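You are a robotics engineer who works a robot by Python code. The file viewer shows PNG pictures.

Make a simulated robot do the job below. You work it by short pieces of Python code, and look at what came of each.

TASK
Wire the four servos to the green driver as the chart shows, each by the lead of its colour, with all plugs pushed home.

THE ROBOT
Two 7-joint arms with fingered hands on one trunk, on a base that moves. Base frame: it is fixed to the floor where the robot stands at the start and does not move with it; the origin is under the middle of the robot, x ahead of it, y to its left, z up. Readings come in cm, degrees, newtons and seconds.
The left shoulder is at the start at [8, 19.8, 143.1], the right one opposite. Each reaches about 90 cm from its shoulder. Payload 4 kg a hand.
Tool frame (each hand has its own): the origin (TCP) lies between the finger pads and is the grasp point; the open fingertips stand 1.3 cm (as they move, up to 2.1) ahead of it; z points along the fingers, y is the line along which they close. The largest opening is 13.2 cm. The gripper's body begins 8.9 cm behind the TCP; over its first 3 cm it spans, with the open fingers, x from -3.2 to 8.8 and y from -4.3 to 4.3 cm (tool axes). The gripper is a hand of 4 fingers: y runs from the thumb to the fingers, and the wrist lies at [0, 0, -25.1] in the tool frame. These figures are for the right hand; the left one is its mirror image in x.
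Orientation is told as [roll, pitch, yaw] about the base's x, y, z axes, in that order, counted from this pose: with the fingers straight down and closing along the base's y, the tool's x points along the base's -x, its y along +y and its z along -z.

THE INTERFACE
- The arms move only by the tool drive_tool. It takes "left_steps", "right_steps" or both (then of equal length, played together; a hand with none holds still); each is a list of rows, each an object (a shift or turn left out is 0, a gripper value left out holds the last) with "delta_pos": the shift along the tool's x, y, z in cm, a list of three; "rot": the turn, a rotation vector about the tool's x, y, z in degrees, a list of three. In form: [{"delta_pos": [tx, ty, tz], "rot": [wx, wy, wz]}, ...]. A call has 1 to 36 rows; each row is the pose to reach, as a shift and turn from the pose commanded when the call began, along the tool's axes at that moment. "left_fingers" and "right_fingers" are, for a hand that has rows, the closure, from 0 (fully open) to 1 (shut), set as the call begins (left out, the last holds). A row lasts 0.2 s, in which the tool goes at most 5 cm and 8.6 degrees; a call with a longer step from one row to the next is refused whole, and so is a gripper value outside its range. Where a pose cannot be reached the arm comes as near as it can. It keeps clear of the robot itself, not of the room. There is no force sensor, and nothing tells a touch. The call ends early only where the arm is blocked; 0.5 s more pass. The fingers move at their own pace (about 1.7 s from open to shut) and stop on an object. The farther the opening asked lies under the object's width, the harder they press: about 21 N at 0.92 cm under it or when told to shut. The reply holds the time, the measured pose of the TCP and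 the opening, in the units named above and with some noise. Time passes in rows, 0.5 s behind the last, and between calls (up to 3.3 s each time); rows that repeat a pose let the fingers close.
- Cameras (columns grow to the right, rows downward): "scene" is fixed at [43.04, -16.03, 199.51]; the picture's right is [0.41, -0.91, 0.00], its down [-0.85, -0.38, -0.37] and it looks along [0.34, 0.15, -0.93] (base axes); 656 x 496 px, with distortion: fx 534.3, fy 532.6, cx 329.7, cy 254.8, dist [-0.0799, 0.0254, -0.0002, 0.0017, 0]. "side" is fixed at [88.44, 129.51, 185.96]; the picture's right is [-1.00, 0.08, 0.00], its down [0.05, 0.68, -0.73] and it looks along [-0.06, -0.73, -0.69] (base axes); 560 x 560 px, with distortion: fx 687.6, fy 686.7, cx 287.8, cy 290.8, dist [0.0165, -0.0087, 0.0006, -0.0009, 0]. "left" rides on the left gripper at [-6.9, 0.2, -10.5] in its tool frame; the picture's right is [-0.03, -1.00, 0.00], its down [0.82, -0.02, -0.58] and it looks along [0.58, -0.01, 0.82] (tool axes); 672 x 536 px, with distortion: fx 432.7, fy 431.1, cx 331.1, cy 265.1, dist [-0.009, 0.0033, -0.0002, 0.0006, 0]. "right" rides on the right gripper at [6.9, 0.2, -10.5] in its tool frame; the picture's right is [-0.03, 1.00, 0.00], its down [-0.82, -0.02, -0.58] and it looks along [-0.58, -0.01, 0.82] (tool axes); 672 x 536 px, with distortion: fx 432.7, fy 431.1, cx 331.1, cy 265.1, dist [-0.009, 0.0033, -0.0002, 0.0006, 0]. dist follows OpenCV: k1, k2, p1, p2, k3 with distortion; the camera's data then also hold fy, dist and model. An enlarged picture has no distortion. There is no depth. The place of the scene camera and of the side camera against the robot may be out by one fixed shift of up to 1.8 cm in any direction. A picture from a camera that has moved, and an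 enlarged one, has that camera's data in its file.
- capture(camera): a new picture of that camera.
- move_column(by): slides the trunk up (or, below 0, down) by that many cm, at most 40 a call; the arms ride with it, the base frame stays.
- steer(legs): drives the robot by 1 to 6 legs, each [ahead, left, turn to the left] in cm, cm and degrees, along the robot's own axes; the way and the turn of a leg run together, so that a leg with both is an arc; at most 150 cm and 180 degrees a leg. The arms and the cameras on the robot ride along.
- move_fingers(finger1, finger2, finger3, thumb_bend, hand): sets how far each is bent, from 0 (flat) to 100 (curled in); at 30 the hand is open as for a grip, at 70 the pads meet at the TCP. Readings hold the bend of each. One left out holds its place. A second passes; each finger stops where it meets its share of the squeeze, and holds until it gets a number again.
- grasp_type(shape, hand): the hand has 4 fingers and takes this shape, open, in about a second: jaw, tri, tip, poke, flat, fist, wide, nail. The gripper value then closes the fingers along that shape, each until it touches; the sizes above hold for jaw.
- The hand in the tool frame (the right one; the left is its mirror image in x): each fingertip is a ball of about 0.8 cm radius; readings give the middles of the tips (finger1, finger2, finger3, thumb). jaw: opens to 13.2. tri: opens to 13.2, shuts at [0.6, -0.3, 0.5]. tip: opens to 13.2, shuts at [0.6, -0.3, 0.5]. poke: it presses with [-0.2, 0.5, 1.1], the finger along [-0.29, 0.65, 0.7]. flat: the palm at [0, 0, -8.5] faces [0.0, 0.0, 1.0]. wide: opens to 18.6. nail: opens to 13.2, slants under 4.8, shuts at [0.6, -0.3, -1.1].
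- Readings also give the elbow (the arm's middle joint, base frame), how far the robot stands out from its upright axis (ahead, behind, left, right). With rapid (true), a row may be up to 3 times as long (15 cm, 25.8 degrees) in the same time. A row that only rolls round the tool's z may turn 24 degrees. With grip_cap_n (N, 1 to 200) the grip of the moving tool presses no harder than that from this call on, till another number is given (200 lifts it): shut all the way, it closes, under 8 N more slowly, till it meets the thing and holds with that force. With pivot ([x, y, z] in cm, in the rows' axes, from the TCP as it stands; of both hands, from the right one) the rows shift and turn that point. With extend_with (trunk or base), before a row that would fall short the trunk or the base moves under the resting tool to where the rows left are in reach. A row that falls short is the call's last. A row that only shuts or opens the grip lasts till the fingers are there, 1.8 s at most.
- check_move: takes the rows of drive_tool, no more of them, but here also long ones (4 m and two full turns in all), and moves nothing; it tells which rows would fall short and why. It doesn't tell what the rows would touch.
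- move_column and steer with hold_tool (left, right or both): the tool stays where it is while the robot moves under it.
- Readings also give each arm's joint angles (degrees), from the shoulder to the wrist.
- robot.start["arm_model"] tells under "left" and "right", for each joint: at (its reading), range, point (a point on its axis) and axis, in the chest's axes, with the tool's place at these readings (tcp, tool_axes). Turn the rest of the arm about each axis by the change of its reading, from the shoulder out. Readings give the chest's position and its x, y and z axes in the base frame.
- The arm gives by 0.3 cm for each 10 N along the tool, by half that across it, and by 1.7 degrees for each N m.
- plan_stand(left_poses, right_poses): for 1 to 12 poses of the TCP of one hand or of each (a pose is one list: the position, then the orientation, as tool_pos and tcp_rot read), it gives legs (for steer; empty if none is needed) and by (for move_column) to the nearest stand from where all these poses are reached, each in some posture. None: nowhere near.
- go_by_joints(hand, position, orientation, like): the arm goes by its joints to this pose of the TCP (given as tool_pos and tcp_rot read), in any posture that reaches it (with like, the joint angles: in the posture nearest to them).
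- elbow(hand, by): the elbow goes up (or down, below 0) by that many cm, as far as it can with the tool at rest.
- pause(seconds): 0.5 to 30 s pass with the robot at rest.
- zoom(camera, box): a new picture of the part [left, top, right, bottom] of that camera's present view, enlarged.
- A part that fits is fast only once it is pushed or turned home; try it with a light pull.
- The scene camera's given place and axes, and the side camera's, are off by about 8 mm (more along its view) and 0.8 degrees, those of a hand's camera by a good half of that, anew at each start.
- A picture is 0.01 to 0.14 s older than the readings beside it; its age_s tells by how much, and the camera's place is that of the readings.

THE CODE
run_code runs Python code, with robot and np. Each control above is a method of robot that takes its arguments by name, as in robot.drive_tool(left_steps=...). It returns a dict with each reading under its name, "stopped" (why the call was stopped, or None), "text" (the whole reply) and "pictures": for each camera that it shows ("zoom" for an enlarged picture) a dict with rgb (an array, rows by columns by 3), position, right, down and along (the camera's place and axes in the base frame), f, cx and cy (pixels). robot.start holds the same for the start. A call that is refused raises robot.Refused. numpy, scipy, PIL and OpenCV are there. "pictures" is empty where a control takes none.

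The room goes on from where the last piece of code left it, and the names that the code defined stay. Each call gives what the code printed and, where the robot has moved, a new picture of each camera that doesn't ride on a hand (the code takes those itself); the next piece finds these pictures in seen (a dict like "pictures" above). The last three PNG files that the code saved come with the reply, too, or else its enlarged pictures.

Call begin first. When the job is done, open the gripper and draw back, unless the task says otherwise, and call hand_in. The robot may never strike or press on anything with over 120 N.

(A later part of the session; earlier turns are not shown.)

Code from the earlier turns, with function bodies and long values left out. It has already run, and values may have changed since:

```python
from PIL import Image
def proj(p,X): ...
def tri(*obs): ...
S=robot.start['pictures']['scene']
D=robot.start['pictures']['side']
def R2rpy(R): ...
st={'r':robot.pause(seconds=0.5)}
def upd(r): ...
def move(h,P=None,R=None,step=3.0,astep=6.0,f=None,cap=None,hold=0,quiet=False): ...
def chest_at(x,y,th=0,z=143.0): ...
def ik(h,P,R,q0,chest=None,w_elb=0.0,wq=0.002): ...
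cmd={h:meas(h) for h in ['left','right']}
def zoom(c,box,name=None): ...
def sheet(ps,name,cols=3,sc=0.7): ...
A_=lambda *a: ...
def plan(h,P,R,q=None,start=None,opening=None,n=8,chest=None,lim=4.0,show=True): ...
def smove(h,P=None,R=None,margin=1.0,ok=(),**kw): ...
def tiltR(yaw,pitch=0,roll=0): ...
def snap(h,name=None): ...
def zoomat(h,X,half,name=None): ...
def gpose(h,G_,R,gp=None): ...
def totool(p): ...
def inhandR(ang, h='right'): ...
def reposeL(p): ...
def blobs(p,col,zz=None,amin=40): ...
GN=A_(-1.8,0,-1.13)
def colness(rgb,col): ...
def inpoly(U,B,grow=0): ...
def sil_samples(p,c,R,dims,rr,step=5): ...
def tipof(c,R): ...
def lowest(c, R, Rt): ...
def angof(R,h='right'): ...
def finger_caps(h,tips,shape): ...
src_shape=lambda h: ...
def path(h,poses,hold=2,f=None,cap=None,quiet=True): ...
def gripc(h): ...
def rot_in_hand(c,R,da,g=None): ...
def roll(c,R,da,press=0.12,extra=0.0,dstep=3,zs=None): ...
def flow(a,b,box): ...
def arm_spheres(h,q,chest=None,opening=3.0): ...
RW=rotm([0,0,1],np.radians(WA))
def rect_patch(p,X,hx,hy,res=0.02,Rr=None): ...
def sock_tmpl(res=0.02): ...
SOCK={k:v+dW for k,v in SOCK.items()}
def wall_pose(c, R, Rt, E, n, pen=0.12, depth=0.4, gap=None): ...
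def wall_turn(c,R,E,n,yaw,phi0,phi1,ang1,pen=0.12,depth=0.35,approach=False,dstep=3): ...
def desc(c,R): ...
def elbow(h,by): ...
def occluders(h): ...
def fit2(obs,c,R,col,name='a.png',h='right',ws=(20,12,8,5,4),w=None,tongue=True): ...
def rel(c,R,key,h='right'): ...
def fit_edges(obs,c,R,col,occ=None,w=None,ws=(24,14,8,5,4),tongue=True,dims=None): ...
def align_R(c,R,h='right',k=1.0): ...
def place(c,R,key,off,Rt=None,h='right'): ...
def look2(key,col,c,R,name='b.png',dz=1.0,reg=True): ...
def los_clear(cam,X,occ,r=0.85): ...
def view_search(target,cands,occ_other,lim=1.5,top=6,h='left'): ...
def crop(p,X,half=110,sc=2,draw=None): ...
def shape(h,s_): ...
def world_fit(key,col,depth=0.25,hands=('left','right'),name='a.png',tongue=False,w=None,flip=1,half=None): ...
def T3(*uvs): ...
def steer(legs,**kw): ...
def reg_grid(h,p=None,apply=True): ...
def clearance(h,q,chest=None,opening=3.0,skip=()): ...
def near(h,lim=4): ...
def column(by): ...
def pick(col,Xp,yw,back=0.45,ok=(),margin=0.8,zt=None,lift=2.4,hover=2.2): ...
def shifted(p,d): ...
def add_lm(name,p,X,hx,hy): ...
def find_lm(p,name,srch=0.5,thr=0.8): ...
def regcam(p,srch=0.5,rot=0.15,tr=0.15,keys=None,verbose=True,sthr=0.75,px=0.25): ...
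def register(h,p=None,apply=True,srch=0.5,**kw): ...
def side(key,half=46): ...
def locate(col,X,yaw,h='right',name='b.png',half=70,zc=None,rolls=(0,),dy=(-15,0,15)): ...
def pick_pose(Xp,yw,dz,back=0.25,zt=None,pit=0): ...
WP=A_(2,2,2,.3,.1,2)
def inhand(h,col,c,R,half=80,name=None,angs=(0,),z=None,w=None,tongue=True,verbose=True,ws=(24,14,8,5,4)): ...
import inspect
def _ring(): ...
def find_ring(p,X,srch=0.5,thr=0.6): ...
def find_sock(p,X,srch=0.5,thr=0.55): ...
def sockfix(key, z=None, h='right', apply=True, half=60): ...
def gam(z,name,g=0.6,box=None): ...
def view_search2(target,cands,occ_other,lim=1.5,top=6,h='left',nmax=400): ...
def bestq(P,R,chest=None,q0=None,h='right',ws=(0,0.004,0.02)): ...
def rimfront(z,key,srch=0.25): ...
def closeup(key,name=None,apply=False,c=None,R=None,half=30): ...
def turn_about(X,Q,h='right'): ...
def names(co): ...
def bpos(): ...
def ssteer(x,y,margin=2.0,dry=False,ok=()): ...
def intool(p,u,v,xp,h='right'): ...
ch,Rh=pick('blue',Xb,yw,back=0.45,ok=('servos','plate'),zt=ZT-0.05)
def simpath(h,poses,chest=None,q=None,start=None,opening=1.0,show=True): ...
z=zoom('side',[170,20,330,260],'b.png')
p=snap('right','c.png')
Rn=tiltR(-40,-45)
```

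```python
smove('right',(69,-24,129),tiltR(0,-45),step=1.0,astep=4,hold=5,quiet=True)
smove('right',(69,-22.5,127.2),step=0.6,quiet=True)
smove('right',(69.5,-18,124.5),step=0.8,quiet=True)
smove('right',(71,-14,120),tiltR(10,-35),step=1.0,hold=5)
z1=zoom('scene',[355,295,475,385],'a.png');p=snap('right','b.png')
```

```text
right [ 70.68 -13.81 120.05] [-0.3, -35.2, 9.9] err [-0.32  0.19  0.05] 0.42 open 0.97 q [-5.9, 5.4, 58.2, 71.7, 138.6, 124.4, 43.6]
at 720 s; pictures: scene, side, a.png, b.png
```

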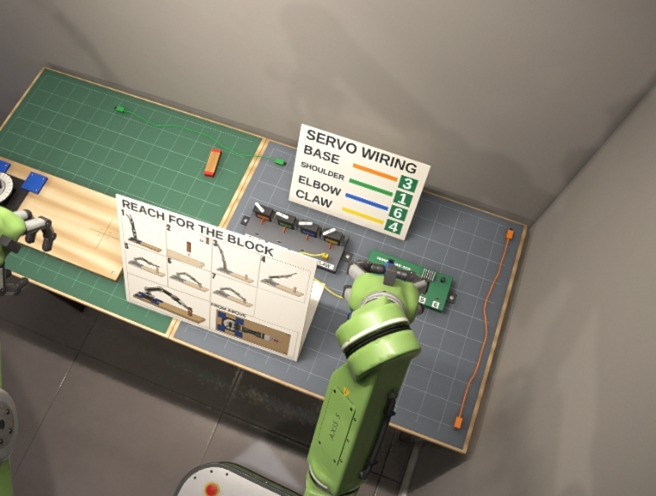

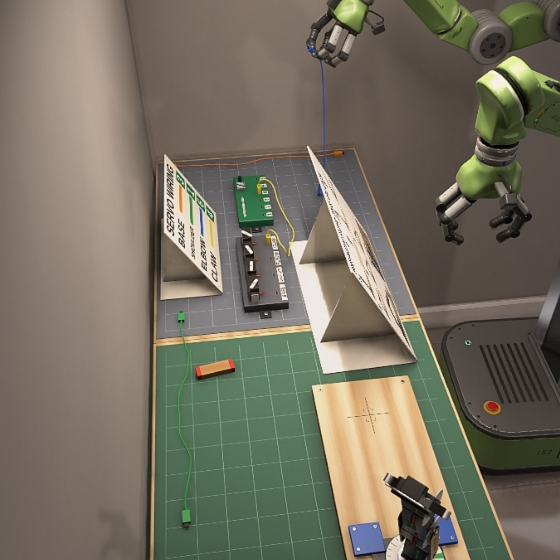

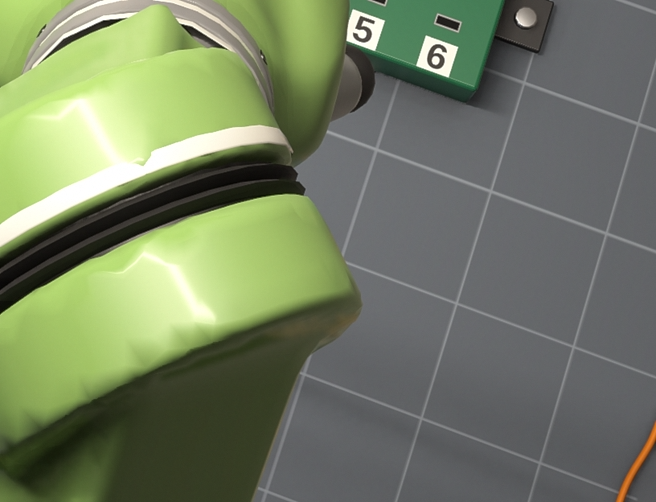

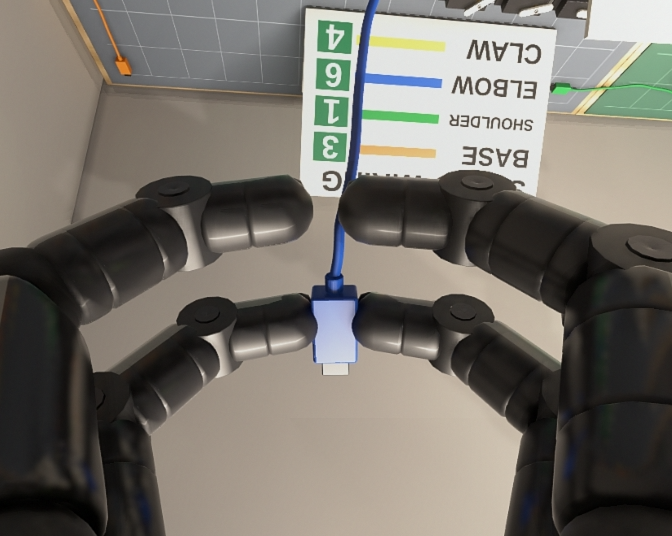

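```python
smove('right',(70,-15,114),tiltR(40,-15),step=2,quiet=True)
smove('right',(65,-16,106),tiltR(93,0),step=2,quiet=True)
ssteer(28,0)
r=st['r'];print(r['trunk travel left (down, up)'])
if r['trunk travel left (down, up)'][1]>0.2: column(r['trunk travel left (down, up)'][1])
smove('right',(85,-13,96),tiltR(100,0),step=2,hold=3)
p=snap('right','a.png');print(register('right',p,srch=1.0,tr=0.6,rot=0.3))
ch,Rh,im,z=inhand('right','blue',ch,Rh,name='b.png',angs=(-10,-5,0,5,10))
z1=zoom('scene',[315,255,475,385],'c.png')
```

```text
{}
base [28.0, -0.11, -0.1] L [72.81, 43.83, 115.06] R [86.66, -15.22, 106.09] [-0.1, -0.1, 92.7] chest [28.31, -0.07, 143.04]
[-83.9, 0.1]
right [ 84.79 -12.89  96.1 ] [0.0, 0.1, 99.8] err [-0.21  0.11  0.1 ] 0.22 open 0.97 q [-8.3, 6.3, 54.8, 35.6, 139.5, 119.1, -42.0]
reg [3, 'ELBOW', 'SHOULDER', 'BASE', 'L3', 'txt'] shift [ 0.08 -0.08 -0.1  -0.41 -0.11 -0.17] res 1.0
[ 0.08 -0.08 -0.1  -0.41 -0.11 -0.17]
score 0.95 rel grip [ 0.41  0.07 -0.42] centre [-2.28  0.06 -0.81] ang -14.0 side -0.2 twist 0.4 tip [-3.98  0.06 -1.23]
at 737 s; pictures: scene, side, a.png, b.png, c.png
```

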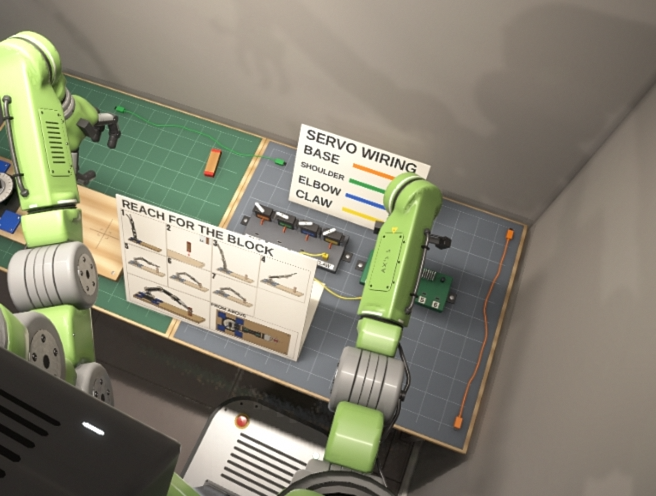

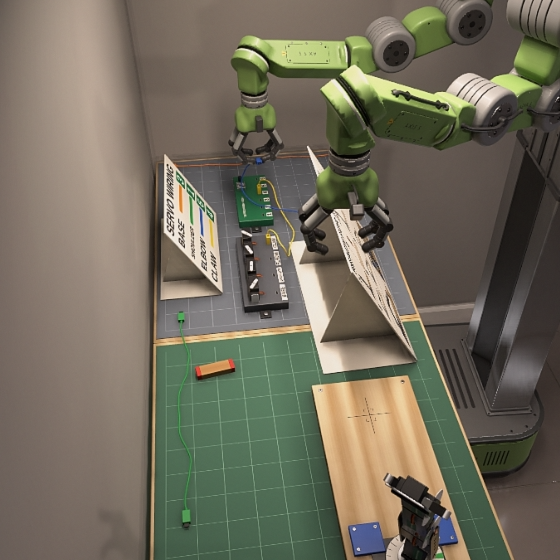

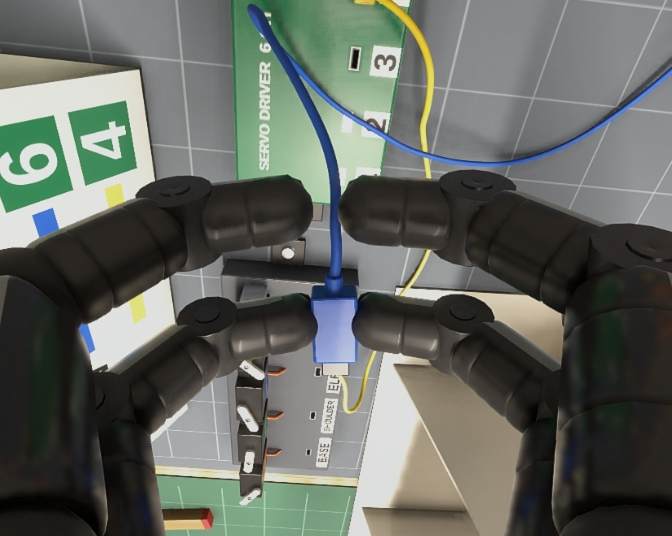

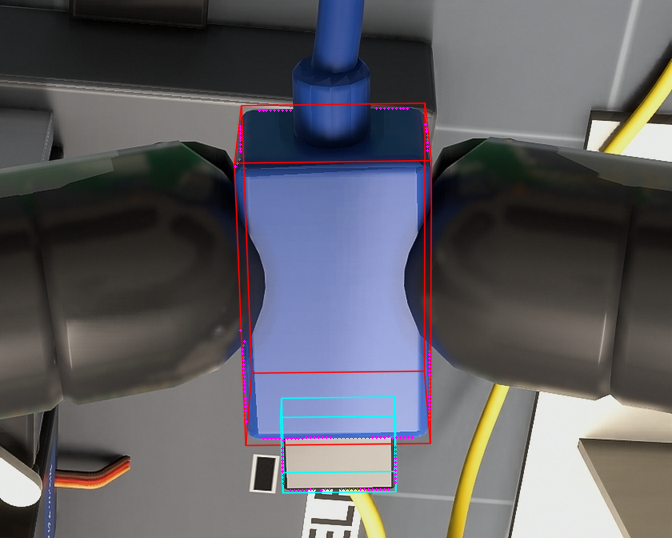

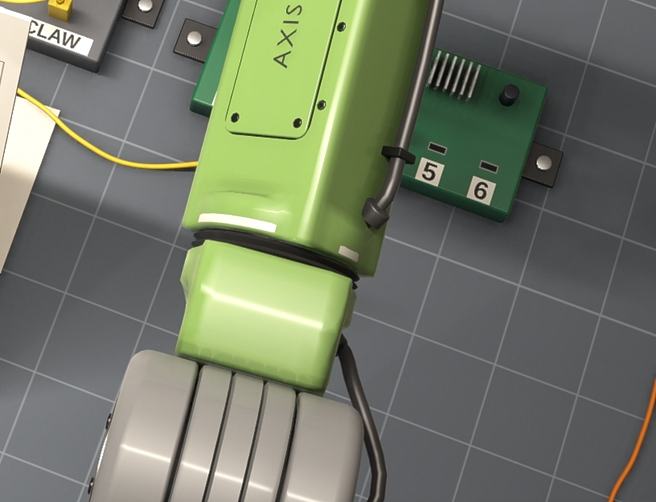

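```python
def topivot(col,c,R,phi=58):
    Rt=tiltR(140,25);smove('right',gpose('right',(86,-11.5,93),Rt,GN),Rt,step=2,quiet=True)
    Rt=tiltR(182.9,phi);smove('right',gpose('right',(87.5,-11,89),Rt,GN),Rt,step=2,hold=3)
    upd(robot.move_fingers(finger1=50,thumb_bend=50,hand='right'));print(st['r']['right_fingertips'])
    p=snap('right','a.png');print(register('right',p,srch=0.6))
    return inhand('right',col,c,R,name='b.png',angs=(-6,0,6,12))[:2]
Eb=SOCK[1]+RW[:,0]*6.04-RW[:,1]*1.5;nb=RW[:,0]
for phi in (55,60,64):
    Rt=tiltR(182.9,phi);plan('right',wall_pose(ch,Rh,Rt,Eb,nb,0.12,0.35),Rt)
ch,Rh=topivot('blue',ch,Rh,58)
z=zoomat('side',A_(88,-11,86),50,'c.png')
```

```text
plan right ikerr 0.00 [-13.  -2.  30.  42. 145.  20. -61.] {'card': (2.3, 'wrist', np.float64(0.62)), 'servos': (3.5, 'finger', np.float64(0.88)), 'driver': (0.9, 'finger', np.float64(1.0)), 'sink': (3.5, 'finger', np.float64(1.0)), 'table': (2.8, 'finger', np.float64(1.0))}
plan right ikerr 0.00 [-14.  -1.  23.  46. 130.  15. -43.] {'card': (1.6, 'wrist', np.float64(0.62)), 'servos': (3.4, 'finger', np.float64(0.88)), 'driver': (0.9, 'finger', np.float64(1.0)), 'sink': (3.5, 'finger', np.float64(1.0)), 'table': (2.8, 'finger', np.float64(1.0))}
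plan right ikerr 0.00 [-14.   3.  12.  54. 111.  12. -23.] {'card': (1.2, 'wrist', np.float64(0.62)), 'servos': (3.4, 'finger', np.float64(0.88)), 'driver': (0.9, 'finger', np.float64(1.0)), 'sink': (3.4, 'finger', np.float64(1.0)), 'table': (2.9, 'finger', np.float64(1.0))}
right [ 89.26 -10.97  90.05] [0.2, 57.8, -176.7] err [-0.15 -0.07  0.12] 0.32 open 0.97 q [-13.9, -20.6, 42.1, 57.1, 149.6, 26.6, -69.0]
[[1.8, 1.56, -0.82], [-1.79, 1.3, -1.12], [-1.75, -1.28, -1.04], [1.78, -2.7, -0.37]]
reg [1, 2, 3, 'L1', 'L3'] shift [ 0.14  0.01  0.06 -0.01  0.    0.14] res 1.2
[ 0.14  0.01  0.06 -0.01  0.    0.14]
score 0.97 rel grip [ 0.39  0.05 -0.41] centre [-2.25  0.06 -0.79] ang -15.2 side -0.3 twist 0.1 tip [-3.94  0.05 -1.25]
at 743 s; pictures: scene, side, a.png, b.png, c.png
```

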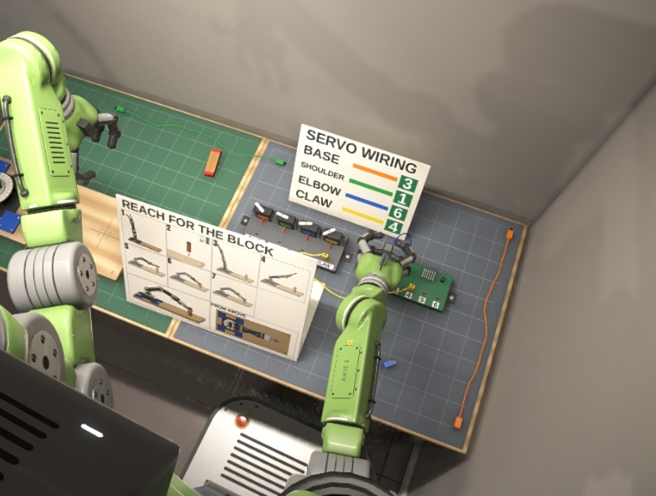

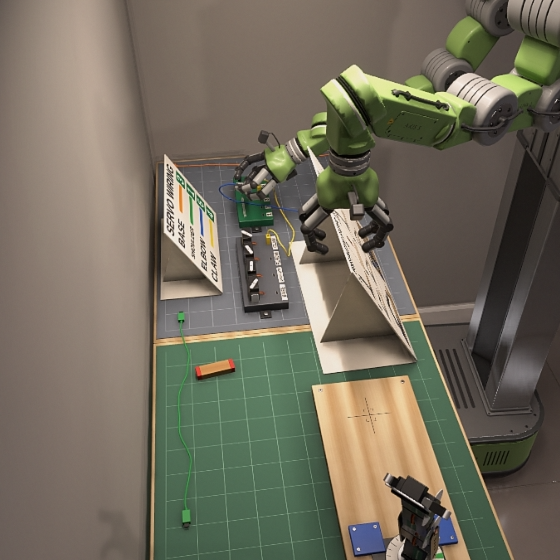

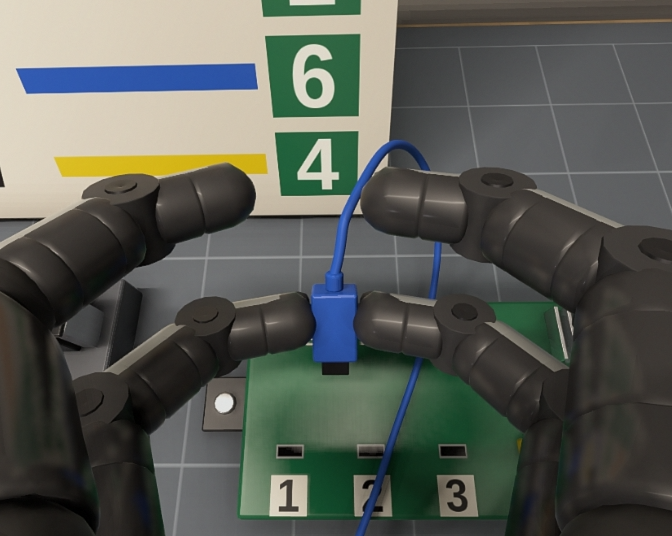

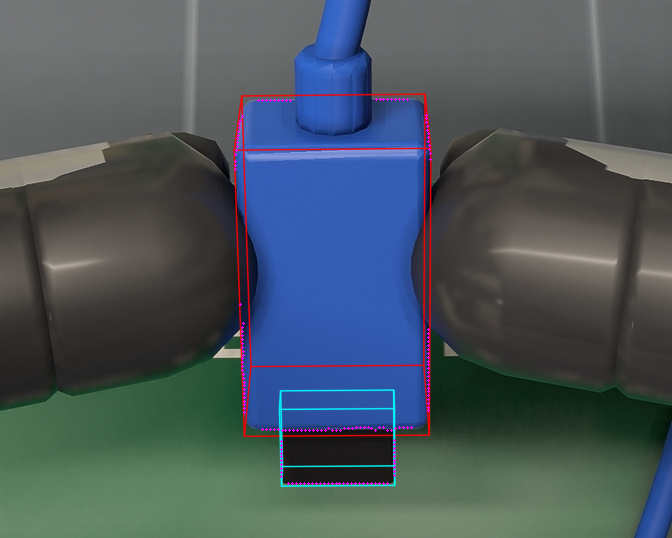

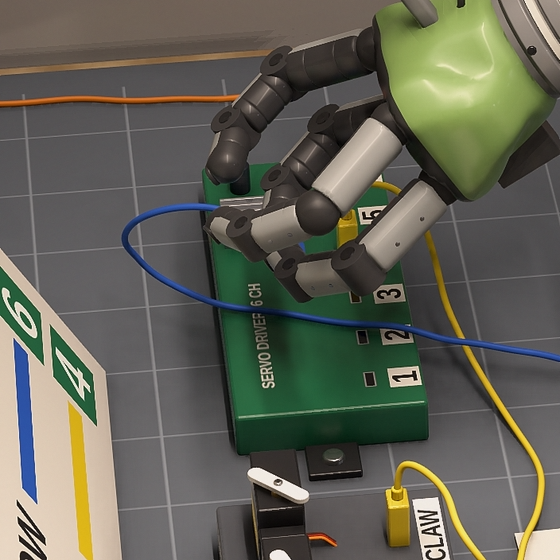

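```python
upd(robot.move_fingers(finger1=49,hand='right'));print(st['r']['right_fingertips'])
c2,R2=wall_turn(ch,inhandR(180-angof(Rh)),Eb,nb,182.9,57,52,38,approach=True)
ch,Rh,im,z=inhand('right','blue',c2,R2,name='a.png',angs=(-15,-8,0,8))
p=snap('right','b.png');z=zoomat('side',A_(89,-11,84),36,'c.png')
```

```text
[[1.86, 2.22, -0.55], [-1.79, 1.3, -1.12], [-1.75, -1.28, -1.04], [1.73, -2.76, -0.43]]
right [ 91.48 -10.15  84.9 ] err [-0.23  0.19  0.04]
score 0.68 rel grip [ 0.21  0.07 -0.33] centre [-1.62  0.08 -0.72] ang 55.0 side -0.0 twist 0.1 tip [-2.63  0.08  0.72]
at 751 s; pictures: scene, side, a.png, b.png, c.png
```

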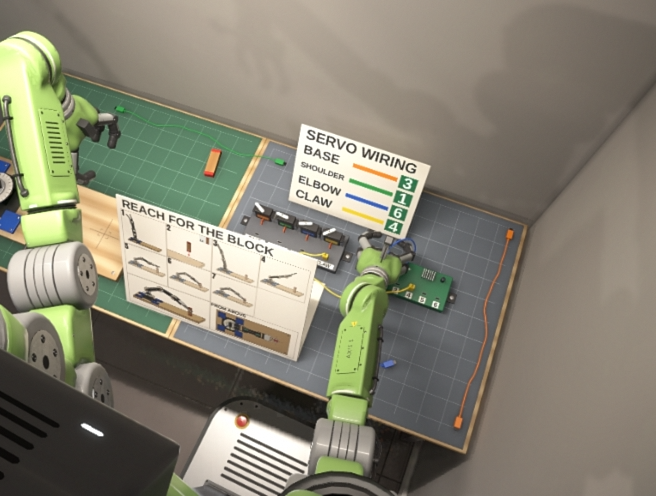

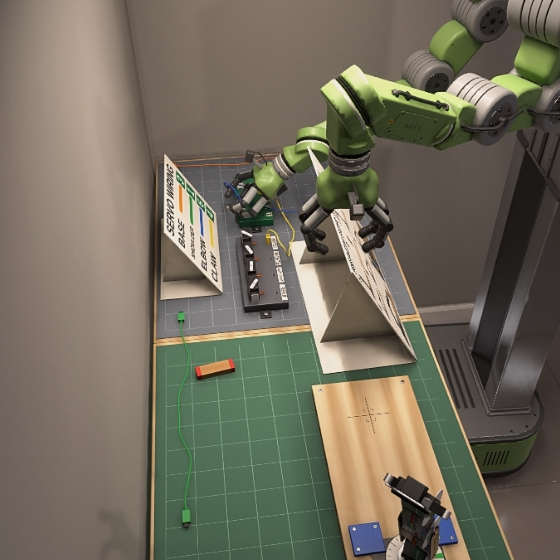

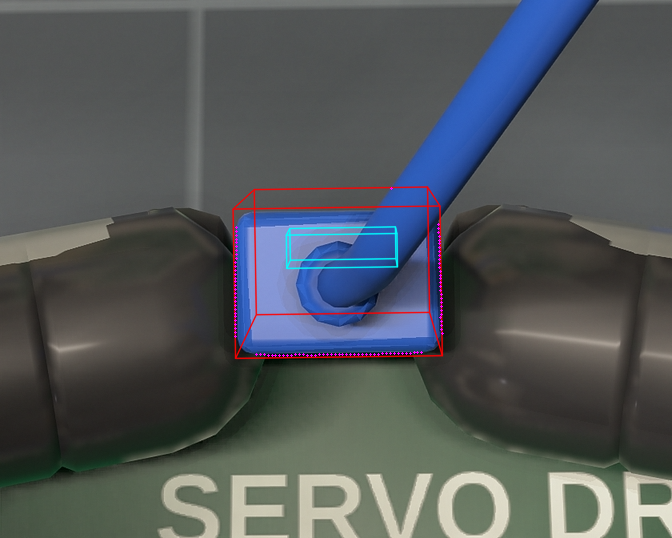

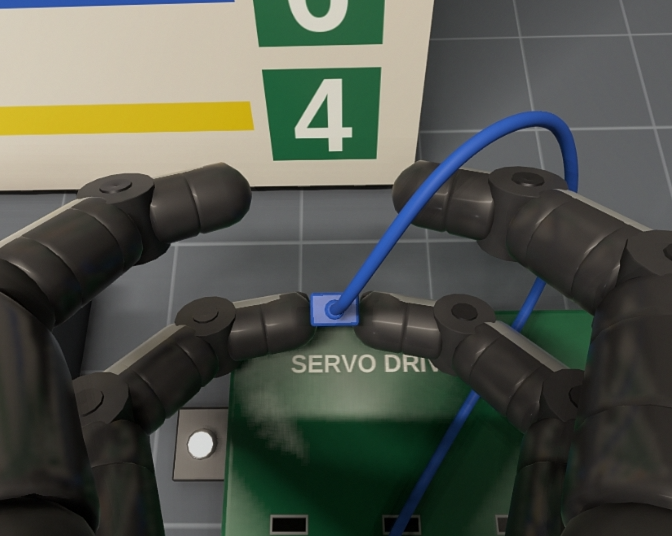

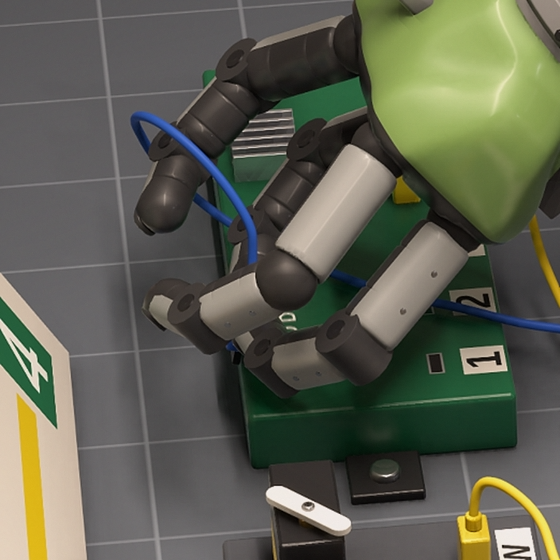

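```python
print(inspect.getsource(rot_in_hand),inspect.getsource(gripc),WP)
rear=ch-Rh[:,0]*1.1;Rh=inhandR(180-48.5);ch=rear+Rh[:,0]*1.1;desc(ch,Rh)
c2,R2=wall_turn(ch,Rh,Eb,nb,182.9,52,24,77)
move('right',cmd['right'][0]+nb*0.5,hold=1,quiet=True);move('right',cmd['right'][0]+[0,0,4],step=1,hold=3,quiet=True)
ch,Rh,im,z=inhand('right','blue',c2,R2,name='a.png',angs=(-15,-8,0,8))
p=snap('right','b.png');z=zoomat('side',A_(89,-11,88),36,'c.png')
```

```text
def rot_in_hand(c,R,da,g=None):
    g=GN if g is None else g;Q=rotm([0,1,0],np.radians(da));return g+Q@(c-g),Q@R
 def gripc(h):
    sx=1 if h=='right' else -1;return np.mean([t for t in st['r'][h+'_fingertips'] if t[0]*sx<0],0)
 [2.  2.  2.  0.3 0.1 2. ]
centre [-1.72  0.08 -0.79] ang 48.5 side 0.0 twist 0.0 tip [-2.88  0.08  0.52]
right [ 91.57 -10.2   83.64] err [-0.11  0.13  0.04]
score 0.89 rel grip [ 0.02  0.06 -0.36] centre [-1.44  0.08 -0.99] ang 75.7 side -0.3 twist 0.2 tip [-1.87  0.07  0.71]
at 756 s; pictures: scene, side, a.png, b.png, c.png
```

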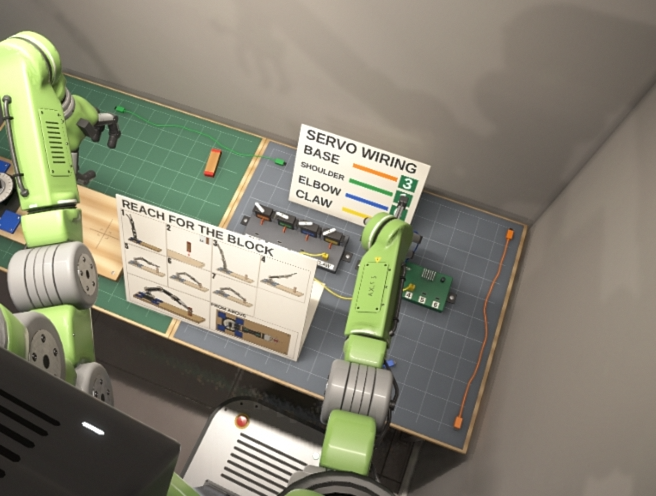

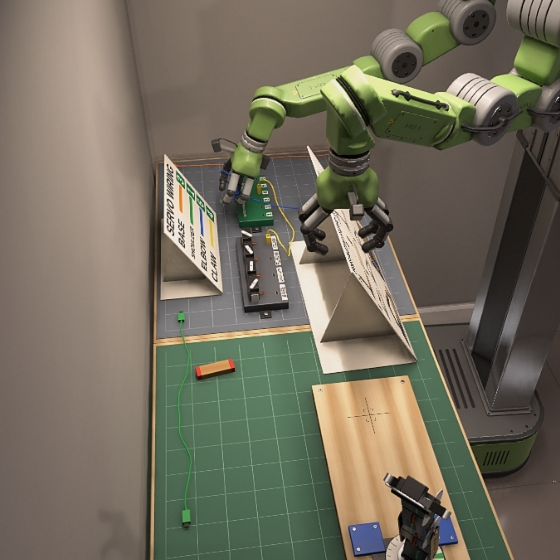

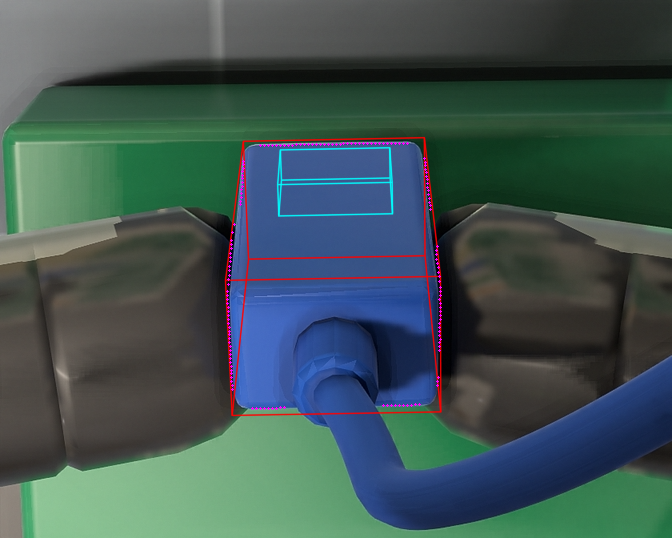

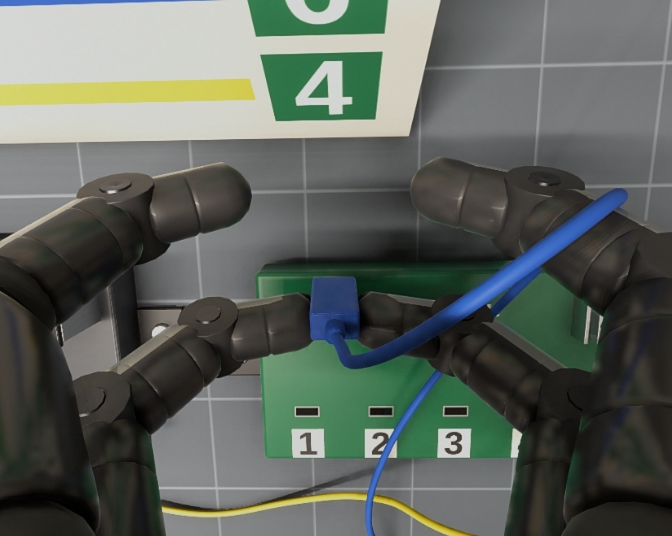

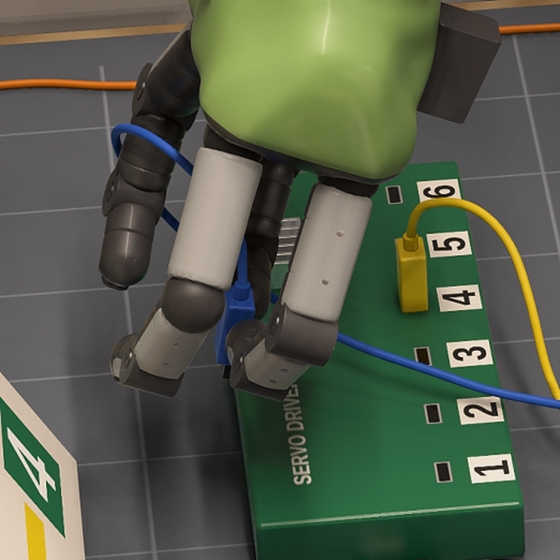

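```python
def turnback():
    for G_,yw_,pt in [((88,-12,93),170,15),((86,-12,95),120,8),((85,-12,95),60,8),((84,-12,94),2.9,12)]:
        Rt=tiltR(yw_,pt);smove('right',gpose('right',G_,Rt,GN),Rt,step=2,astep=5,quiet=True)
turnback();move('right',hold=3)
p=snap('right','a.png');register('right',p)
ch,Rh,im,z=inhand('right','blue',ch,Rh,name='b.png',angs=(-4,0,4))
def standsearch(key,pit,xs,ys,q0=None):
    Rt=tiltR(2.9,pit);out=[];q0=np.array([-24,30,22,17,154,95,82.]) if q0 is None else q0
    for bx in xs:
        for by in ys:
            chs=chest_at(bx+0.3,by,0,143.2);q,e=ik('right',gpose('right',SOCK[key]+[0,0,0.8],Rt,GN),Rt,q0,chs,wq=0.002)
            if e>0.02: continue
            c=clearance('right',q,chs,2.0);out.append((c['card'][0],bx,by,q.round(0),c['card'][1]))
    out.sort(key=lambda o:-o[0])
    for o in out[:8]: print('  %.1f'%o[0],*o[1:])
standsearch('ELBOW',13,(28,30,32,34,36,38),(-3,0,3,6,9))
```

```text
right [ 81.78 -11.97  93.27] [0.2, 11.9, 3.2] err [-0.23  0.13  0.  ] 0.34 open 4.06 q [-9.0, 16.5, 40.6, 33.9, 135.2, 128.9, 49.6]
reg [1, 2, 3, 'L1', 'L2', 'L3', 'txt2', 'CLAWl'] shift [-0.1  -0.02 -0.03  0.08 -0.01  0.08] res 1.2
score 0.95 rel grip [ 0.05  0.06 -0.35] centre [-1.45  0.08 -0.97] ang 75.5 side -0.8 twist 0.1 tip [-1.89  0.05  0.73]
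  2.0 30 6 [-24.  48.   0.  16. 158.  91.  82.] fore
  1.9 36 -3 [-36.  40.  10.  16. 160.  93.  93.] fore
  1.7 32 3 [-28.  42.   8.  15. 158.  92.  86.] fore
  1.7 34 0 [-32.  40.  11.  16. 159.  93.  89.] fore
  1.3 30 9 [-21.  37.  15.  14. 156.  95.  78.] fore
  1.2 38 -3 [-37.  29.  22.  19. 158.  97.  93.] fore
  1.1 32 6 [-25.  32.  20.  16. 156.  96.  81.] fore
  1.0 36 0 [-33.  29.  23.  18. 157.  97.  89.] fore
at 766 s; pictures: scene, side, a.png, b.png
```

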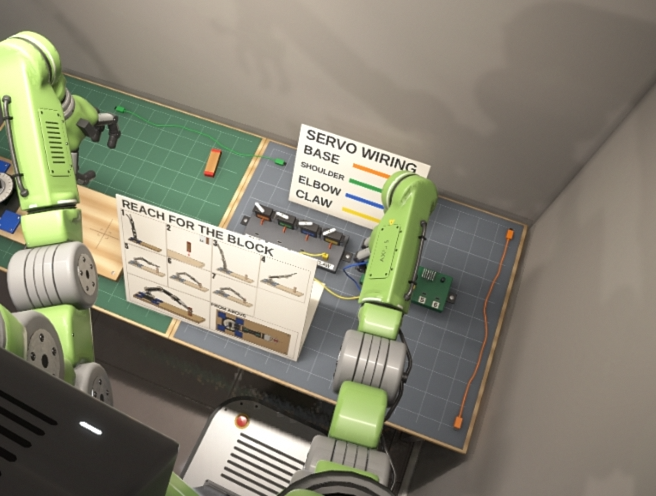

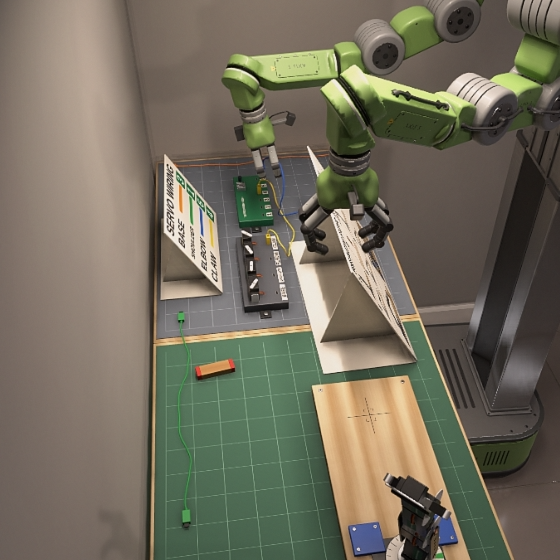

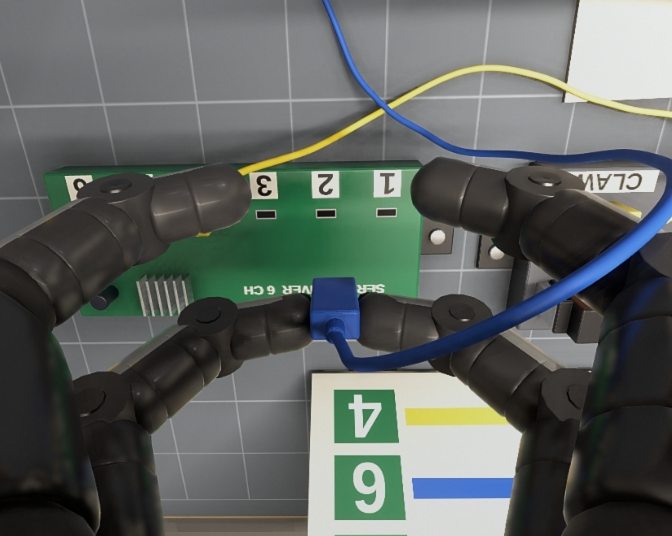

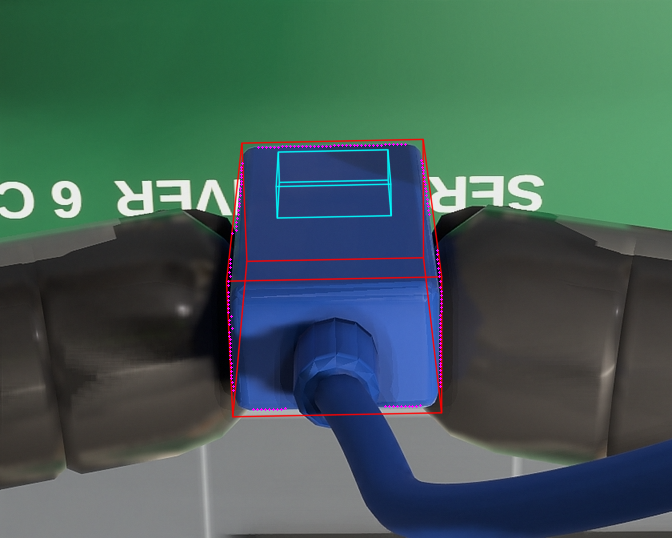

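```python
ssteer(32,3)
smove('left',(78,50,110),tiltR(88,15),step=3,quiet=True)
smove('left',(79.5,50,103),tiltR(86,32),step=2,hold=2,quiet=True)
register('right',srch=0.9,tr=0.5,rot=0.3)
Rt=align_R(ch,Rh);print(R2rpy(Rt))
smove('right',*place(ch,Rh,'CLAW',[0,-4,8],Rt),step=2,quiet=True)
smove('right',*place(ch,Rh,'ELBOW',[0,0,7],Rt),step=1.5,hold=4)
p=snap('right','a.png');register('right',p,rot=0.3,tr=0.2)
z=zoomat('left',SOCK['ELBOW']+[-1,0,3],90,'b.png')
```

```text
{}
base [32.1, 2.88, -0.0] L [76.74, 46.98, 114.89] R [86.03, -8.94, 93.18] [0.2, 12.1, 3.2] chest [32.42, 3.08, 143.28]
reg [1, 2, 3, 5, 'L1', 'L2', 'L3', 'L4', 'L5', 'txt'] shift [-0.17  0.    0.18  0.24 -0.1   0.06] res 0.8
[ 0.78 14.55  3.02]
right [81.44  7.71 90.49] [0.9, 14.6, 3.1] err [-0.14  0.11 -0.08] 0.14 open 4.06 q [-27.1, 27.6, 24.7, 33.1, 144.9, 121.7, 72.5]
reg ['ELBOW'] shift [ 0.05  0.07  0.01 -0.    0.    0.  ] res 0.0
at 778 s; pictures: scene, side, a.png, b.png
```

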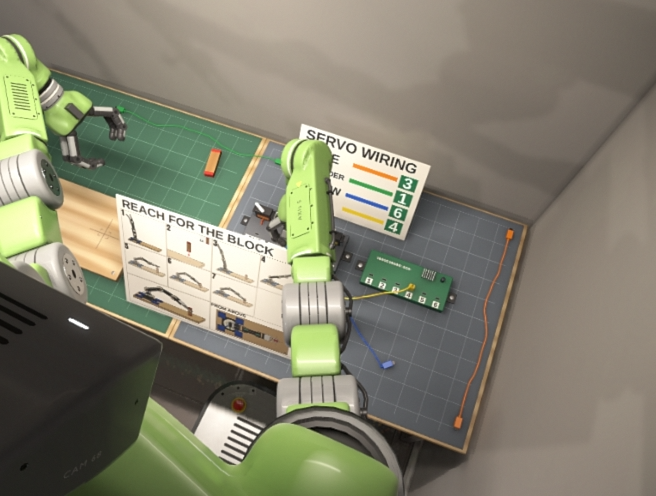

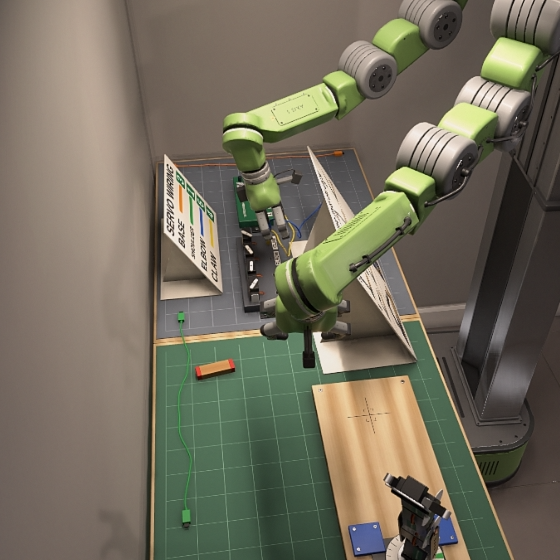

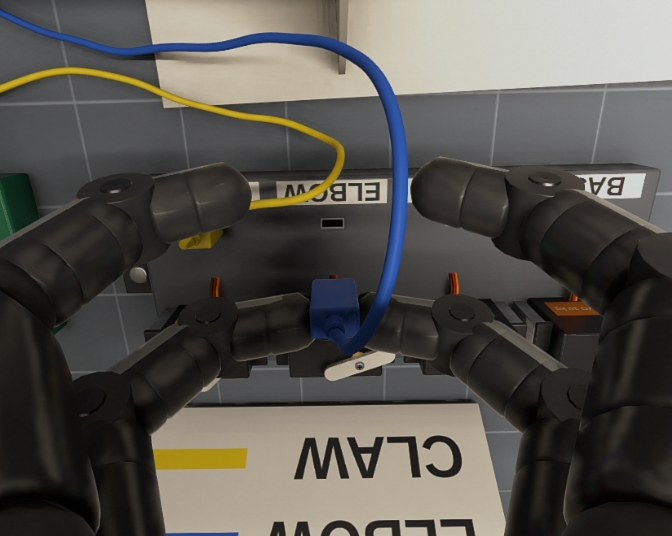

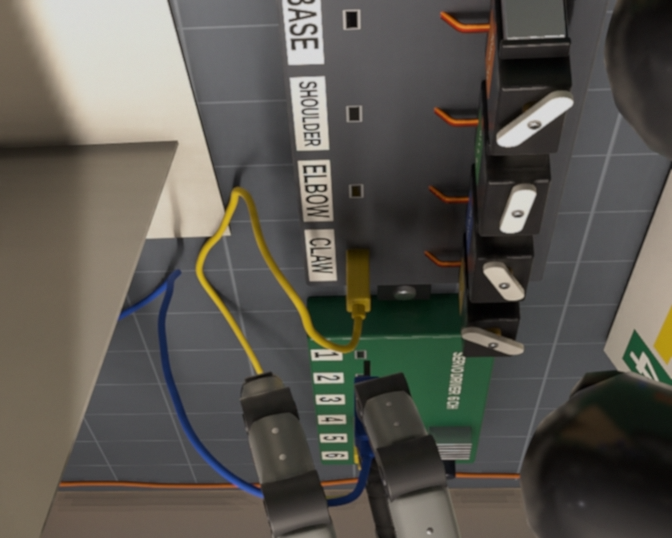

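```python
smove('right',*place(ch,Rh,'ELBOW',[0,0,3.5],Rt),step=1.0,hold=0,ok=('plate',),quiet=True)
smove('right',*place(ch,Rh,'ELBOW',[0,0,0.9],Rt),step=0.6,hold=4,ok=('plate',),margin=0.8)
p=snap('right','a.png');register('right',p)
ch,Rh,im,z=inhand('right','blue',ch,Rh,name='b.png',tongue=False);rel(ch,Rh,'ELBOW')
def lview(key,name=None,half=28,dz=0.7):
    z=zoomat('left',SOCK[key]+[0,0,dz],half);im=(255*(z['rgb']/255.)**0.7).astype(np.uint8)
    if name: Image.fromarray(im[::-1,::-1]).save(name)
    a=proj(z,SOCK[key]);print('px/cm x',(proj(z,SOCK[key]+RW[:,0])-a).round(1),'y',(proj(z,SOCK[key]+RW[:,1])-a).round(1),'z',(proj(z,SOCK[key]+[0,0,1])-a).round(1))
    return z,im[::-1,::-1]
zl,_=lview('ELBOW','c.png')
```

```text
right [81.35  7.55 84.41] [0.8, 14.7, 3.1] err [-0.23 -0.05 -0.06] 0.17 open 4.06 q [-27.0, 38.4, 7.9, 26.8, 154.0, 104.1, 80.1]
   near {'card': (2.0, 'fore'), 'servos': (2.1, 'finger'), 'plate': (1.8, 'finger')}
reg ['ELBOW', 'SHOULDER'] shift [-0.   -0.1  -0.14 -0.03 -0.    0.06] res 0.3
score 0.96 rel grip [ 0.06  0.05 -0.35] centre [-1.46  0.07 -0.95] ang 75.0 side -1.2 twist 0.2 tip [-1.91  0.03  0.74]
tip-socket [0.011, -0.119, 0.741] lean x 0.5 y -0.4 yaw 0.2
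px/cm x [89.1 -2.7] y [ -0.4 -39.1] z [ 2.3 80.2]
at 781 s; pictures: scene, side, a.png, b.png, c.png
```

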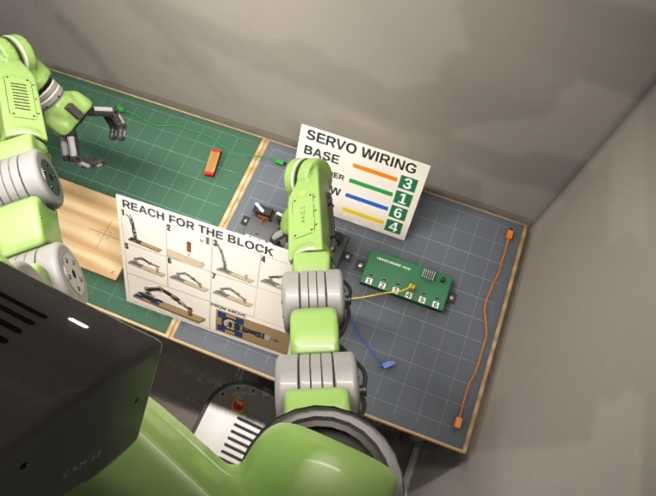

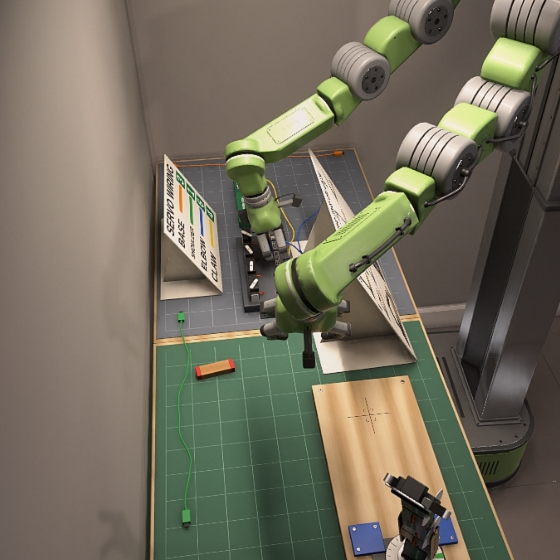

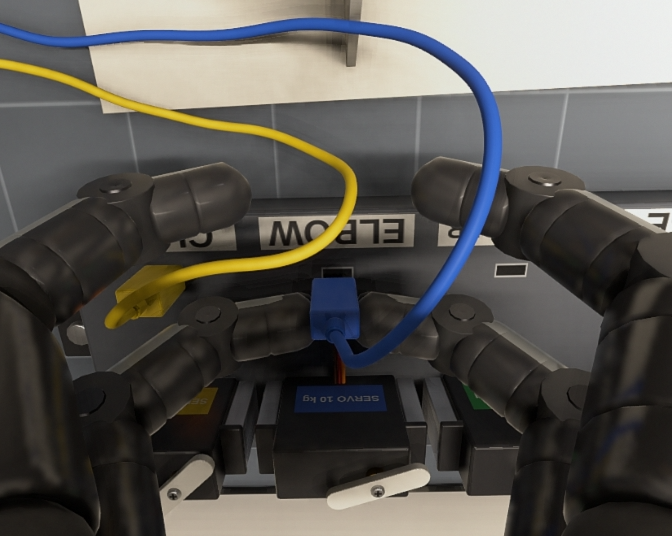

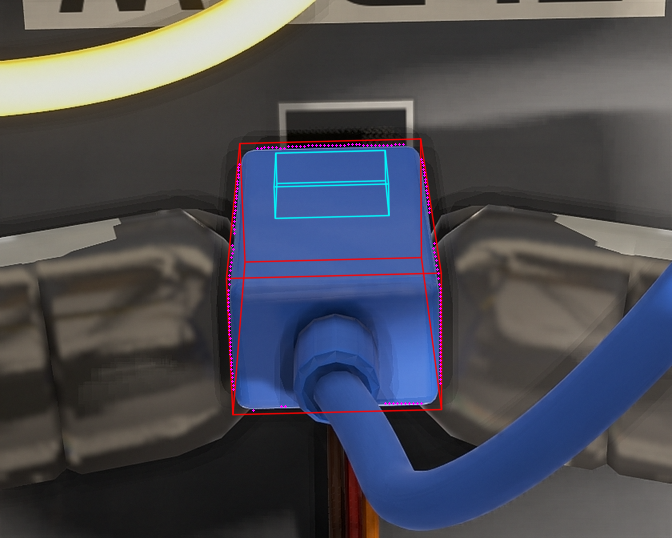

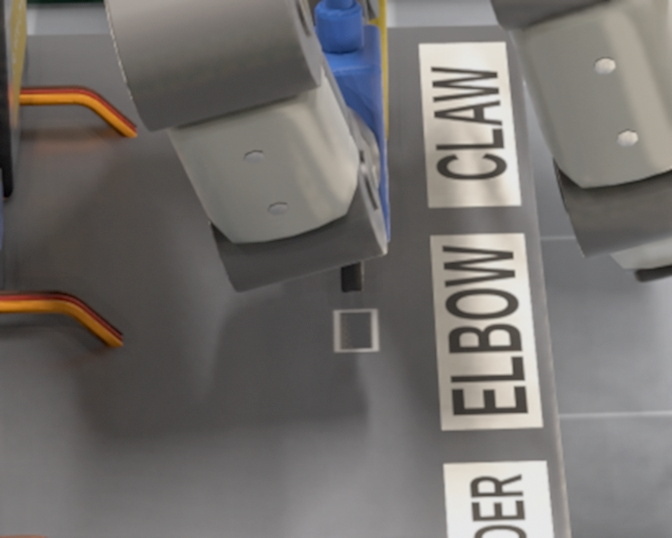

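```python
ch=ch+cmd['right'][1].T@(RW@A_(0.025,0,-0.12))
move('right',*place(ch,Rh,'ELBOW',[0,0,0.17]),step=0.3,hold=4)
i1=closeup('ELBOW',None,True,half=36);rel(ch,Rh,'ELBOW')
zl,i2=lview('ELBOW',half=20,dz=0.3);sheet([i1,i2],'a.png',2,1);print(near('right'))
```

```text
right [81.53  7.8  83.99] [0.8, 14.7, 3.1] err [-0.01  0.18  0.11] 0.16 open 4.06 q [-27.1, 40.3, 5.8, 25.7, 155.0, 102.2, 81.0]
rim off -0.07 0.00 score 0.87
tip-socket [0.07, 0.0, 0.17] lean x 0.5 y -0.4 yaw 0.2
px/cm x [116.4  -3.5] y [ -0.5 -51.1] z [  3.  104.8]
{'card': (2.0, 'fore'), 'servos': (1.9, 'finger'), 'plate': (1.5, 'finger'), 'table': (3.7, 'finger')}
at 783 s; pictures: scene, side, a.png
```

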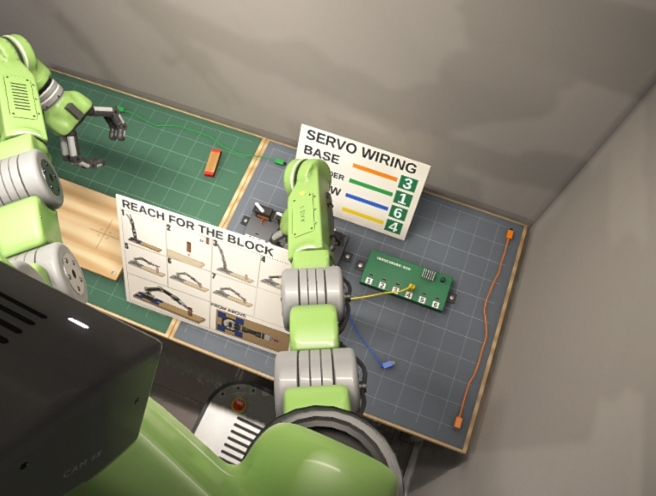

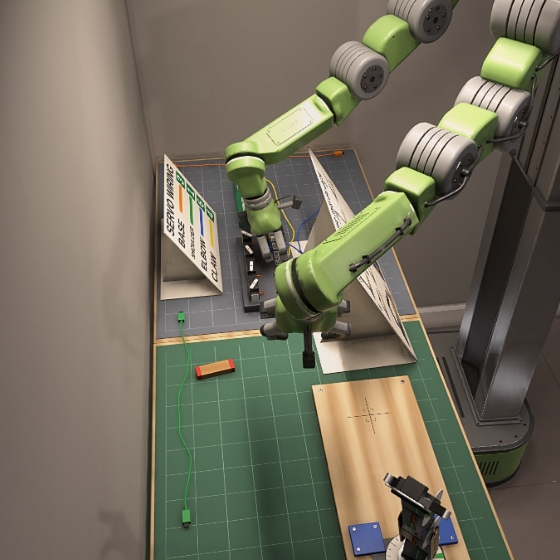

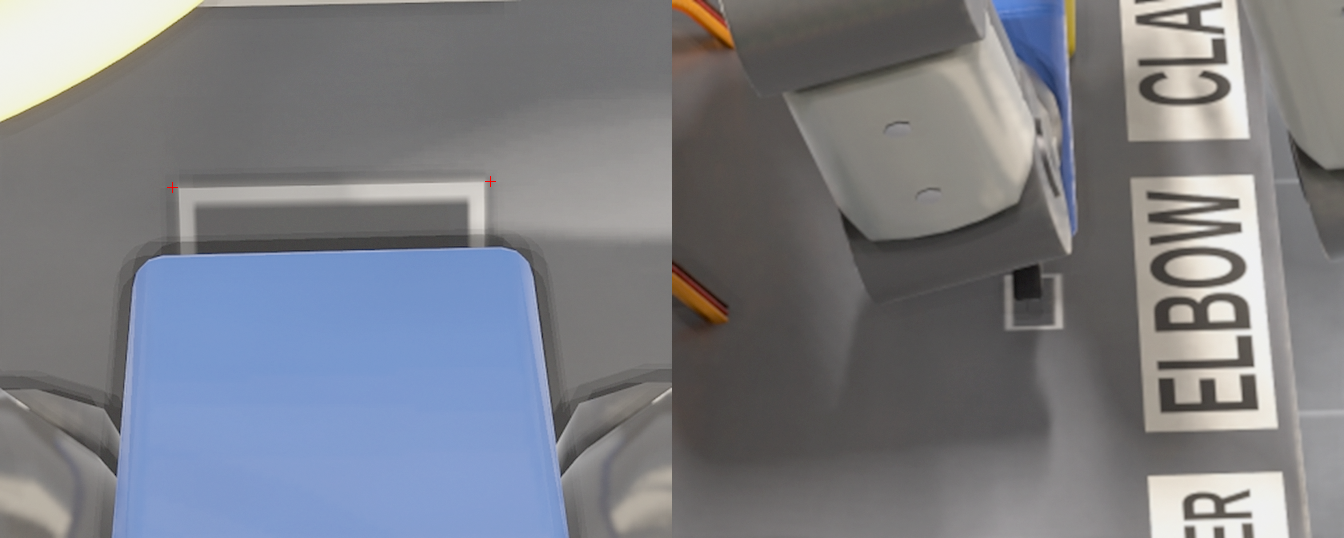

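```python
move('right',cmd['right'][0]+RW@A_(-0.045,0,-0.15),step=0.15,hold=1,quiet=True)
move('right',cmd['right'][0]+RW@A_(0,0,-0.25),step=0.1,hold=2)
i1=closeup('ELBOW',None,False,half=36)
zl,i2=lview('ELBOW',half=20,dz=0.3)
c2,R2,i3,z=inhand('right','blue',ch,Rh,tongue=False);rel(c2,R2,'ELBOW')
sheet([i1,i2,i3],'a.png',2,1)
```

```text
right [81.52  7.77 83.6 ] [0.8, 14.7, 3.1] err [-0.05  0.15  0.12] 0.16 open 4.06 q [-27.2, 42.1, 3.6, 24.5, 155.9, 100.1, 81.8]
rim off -0.01 -0.07 score 0.84
px/cm x [116.4  -3.5] y [ -0.5 -51.1] z [  3.  104.8]
score 0.97 rel grip [-0.14  0.06 -0.29] centre [-1.47  0.08 -1.19] ang 79.2 side -0.9 twist -0.0 tip [-1.8   0.05  0.53]
tip-socket [-0.061, 0.018, 0.124] lean x -3.8 y -0.2 yaw 0.0
at 785 s; pictures: scene, side, a.png
```

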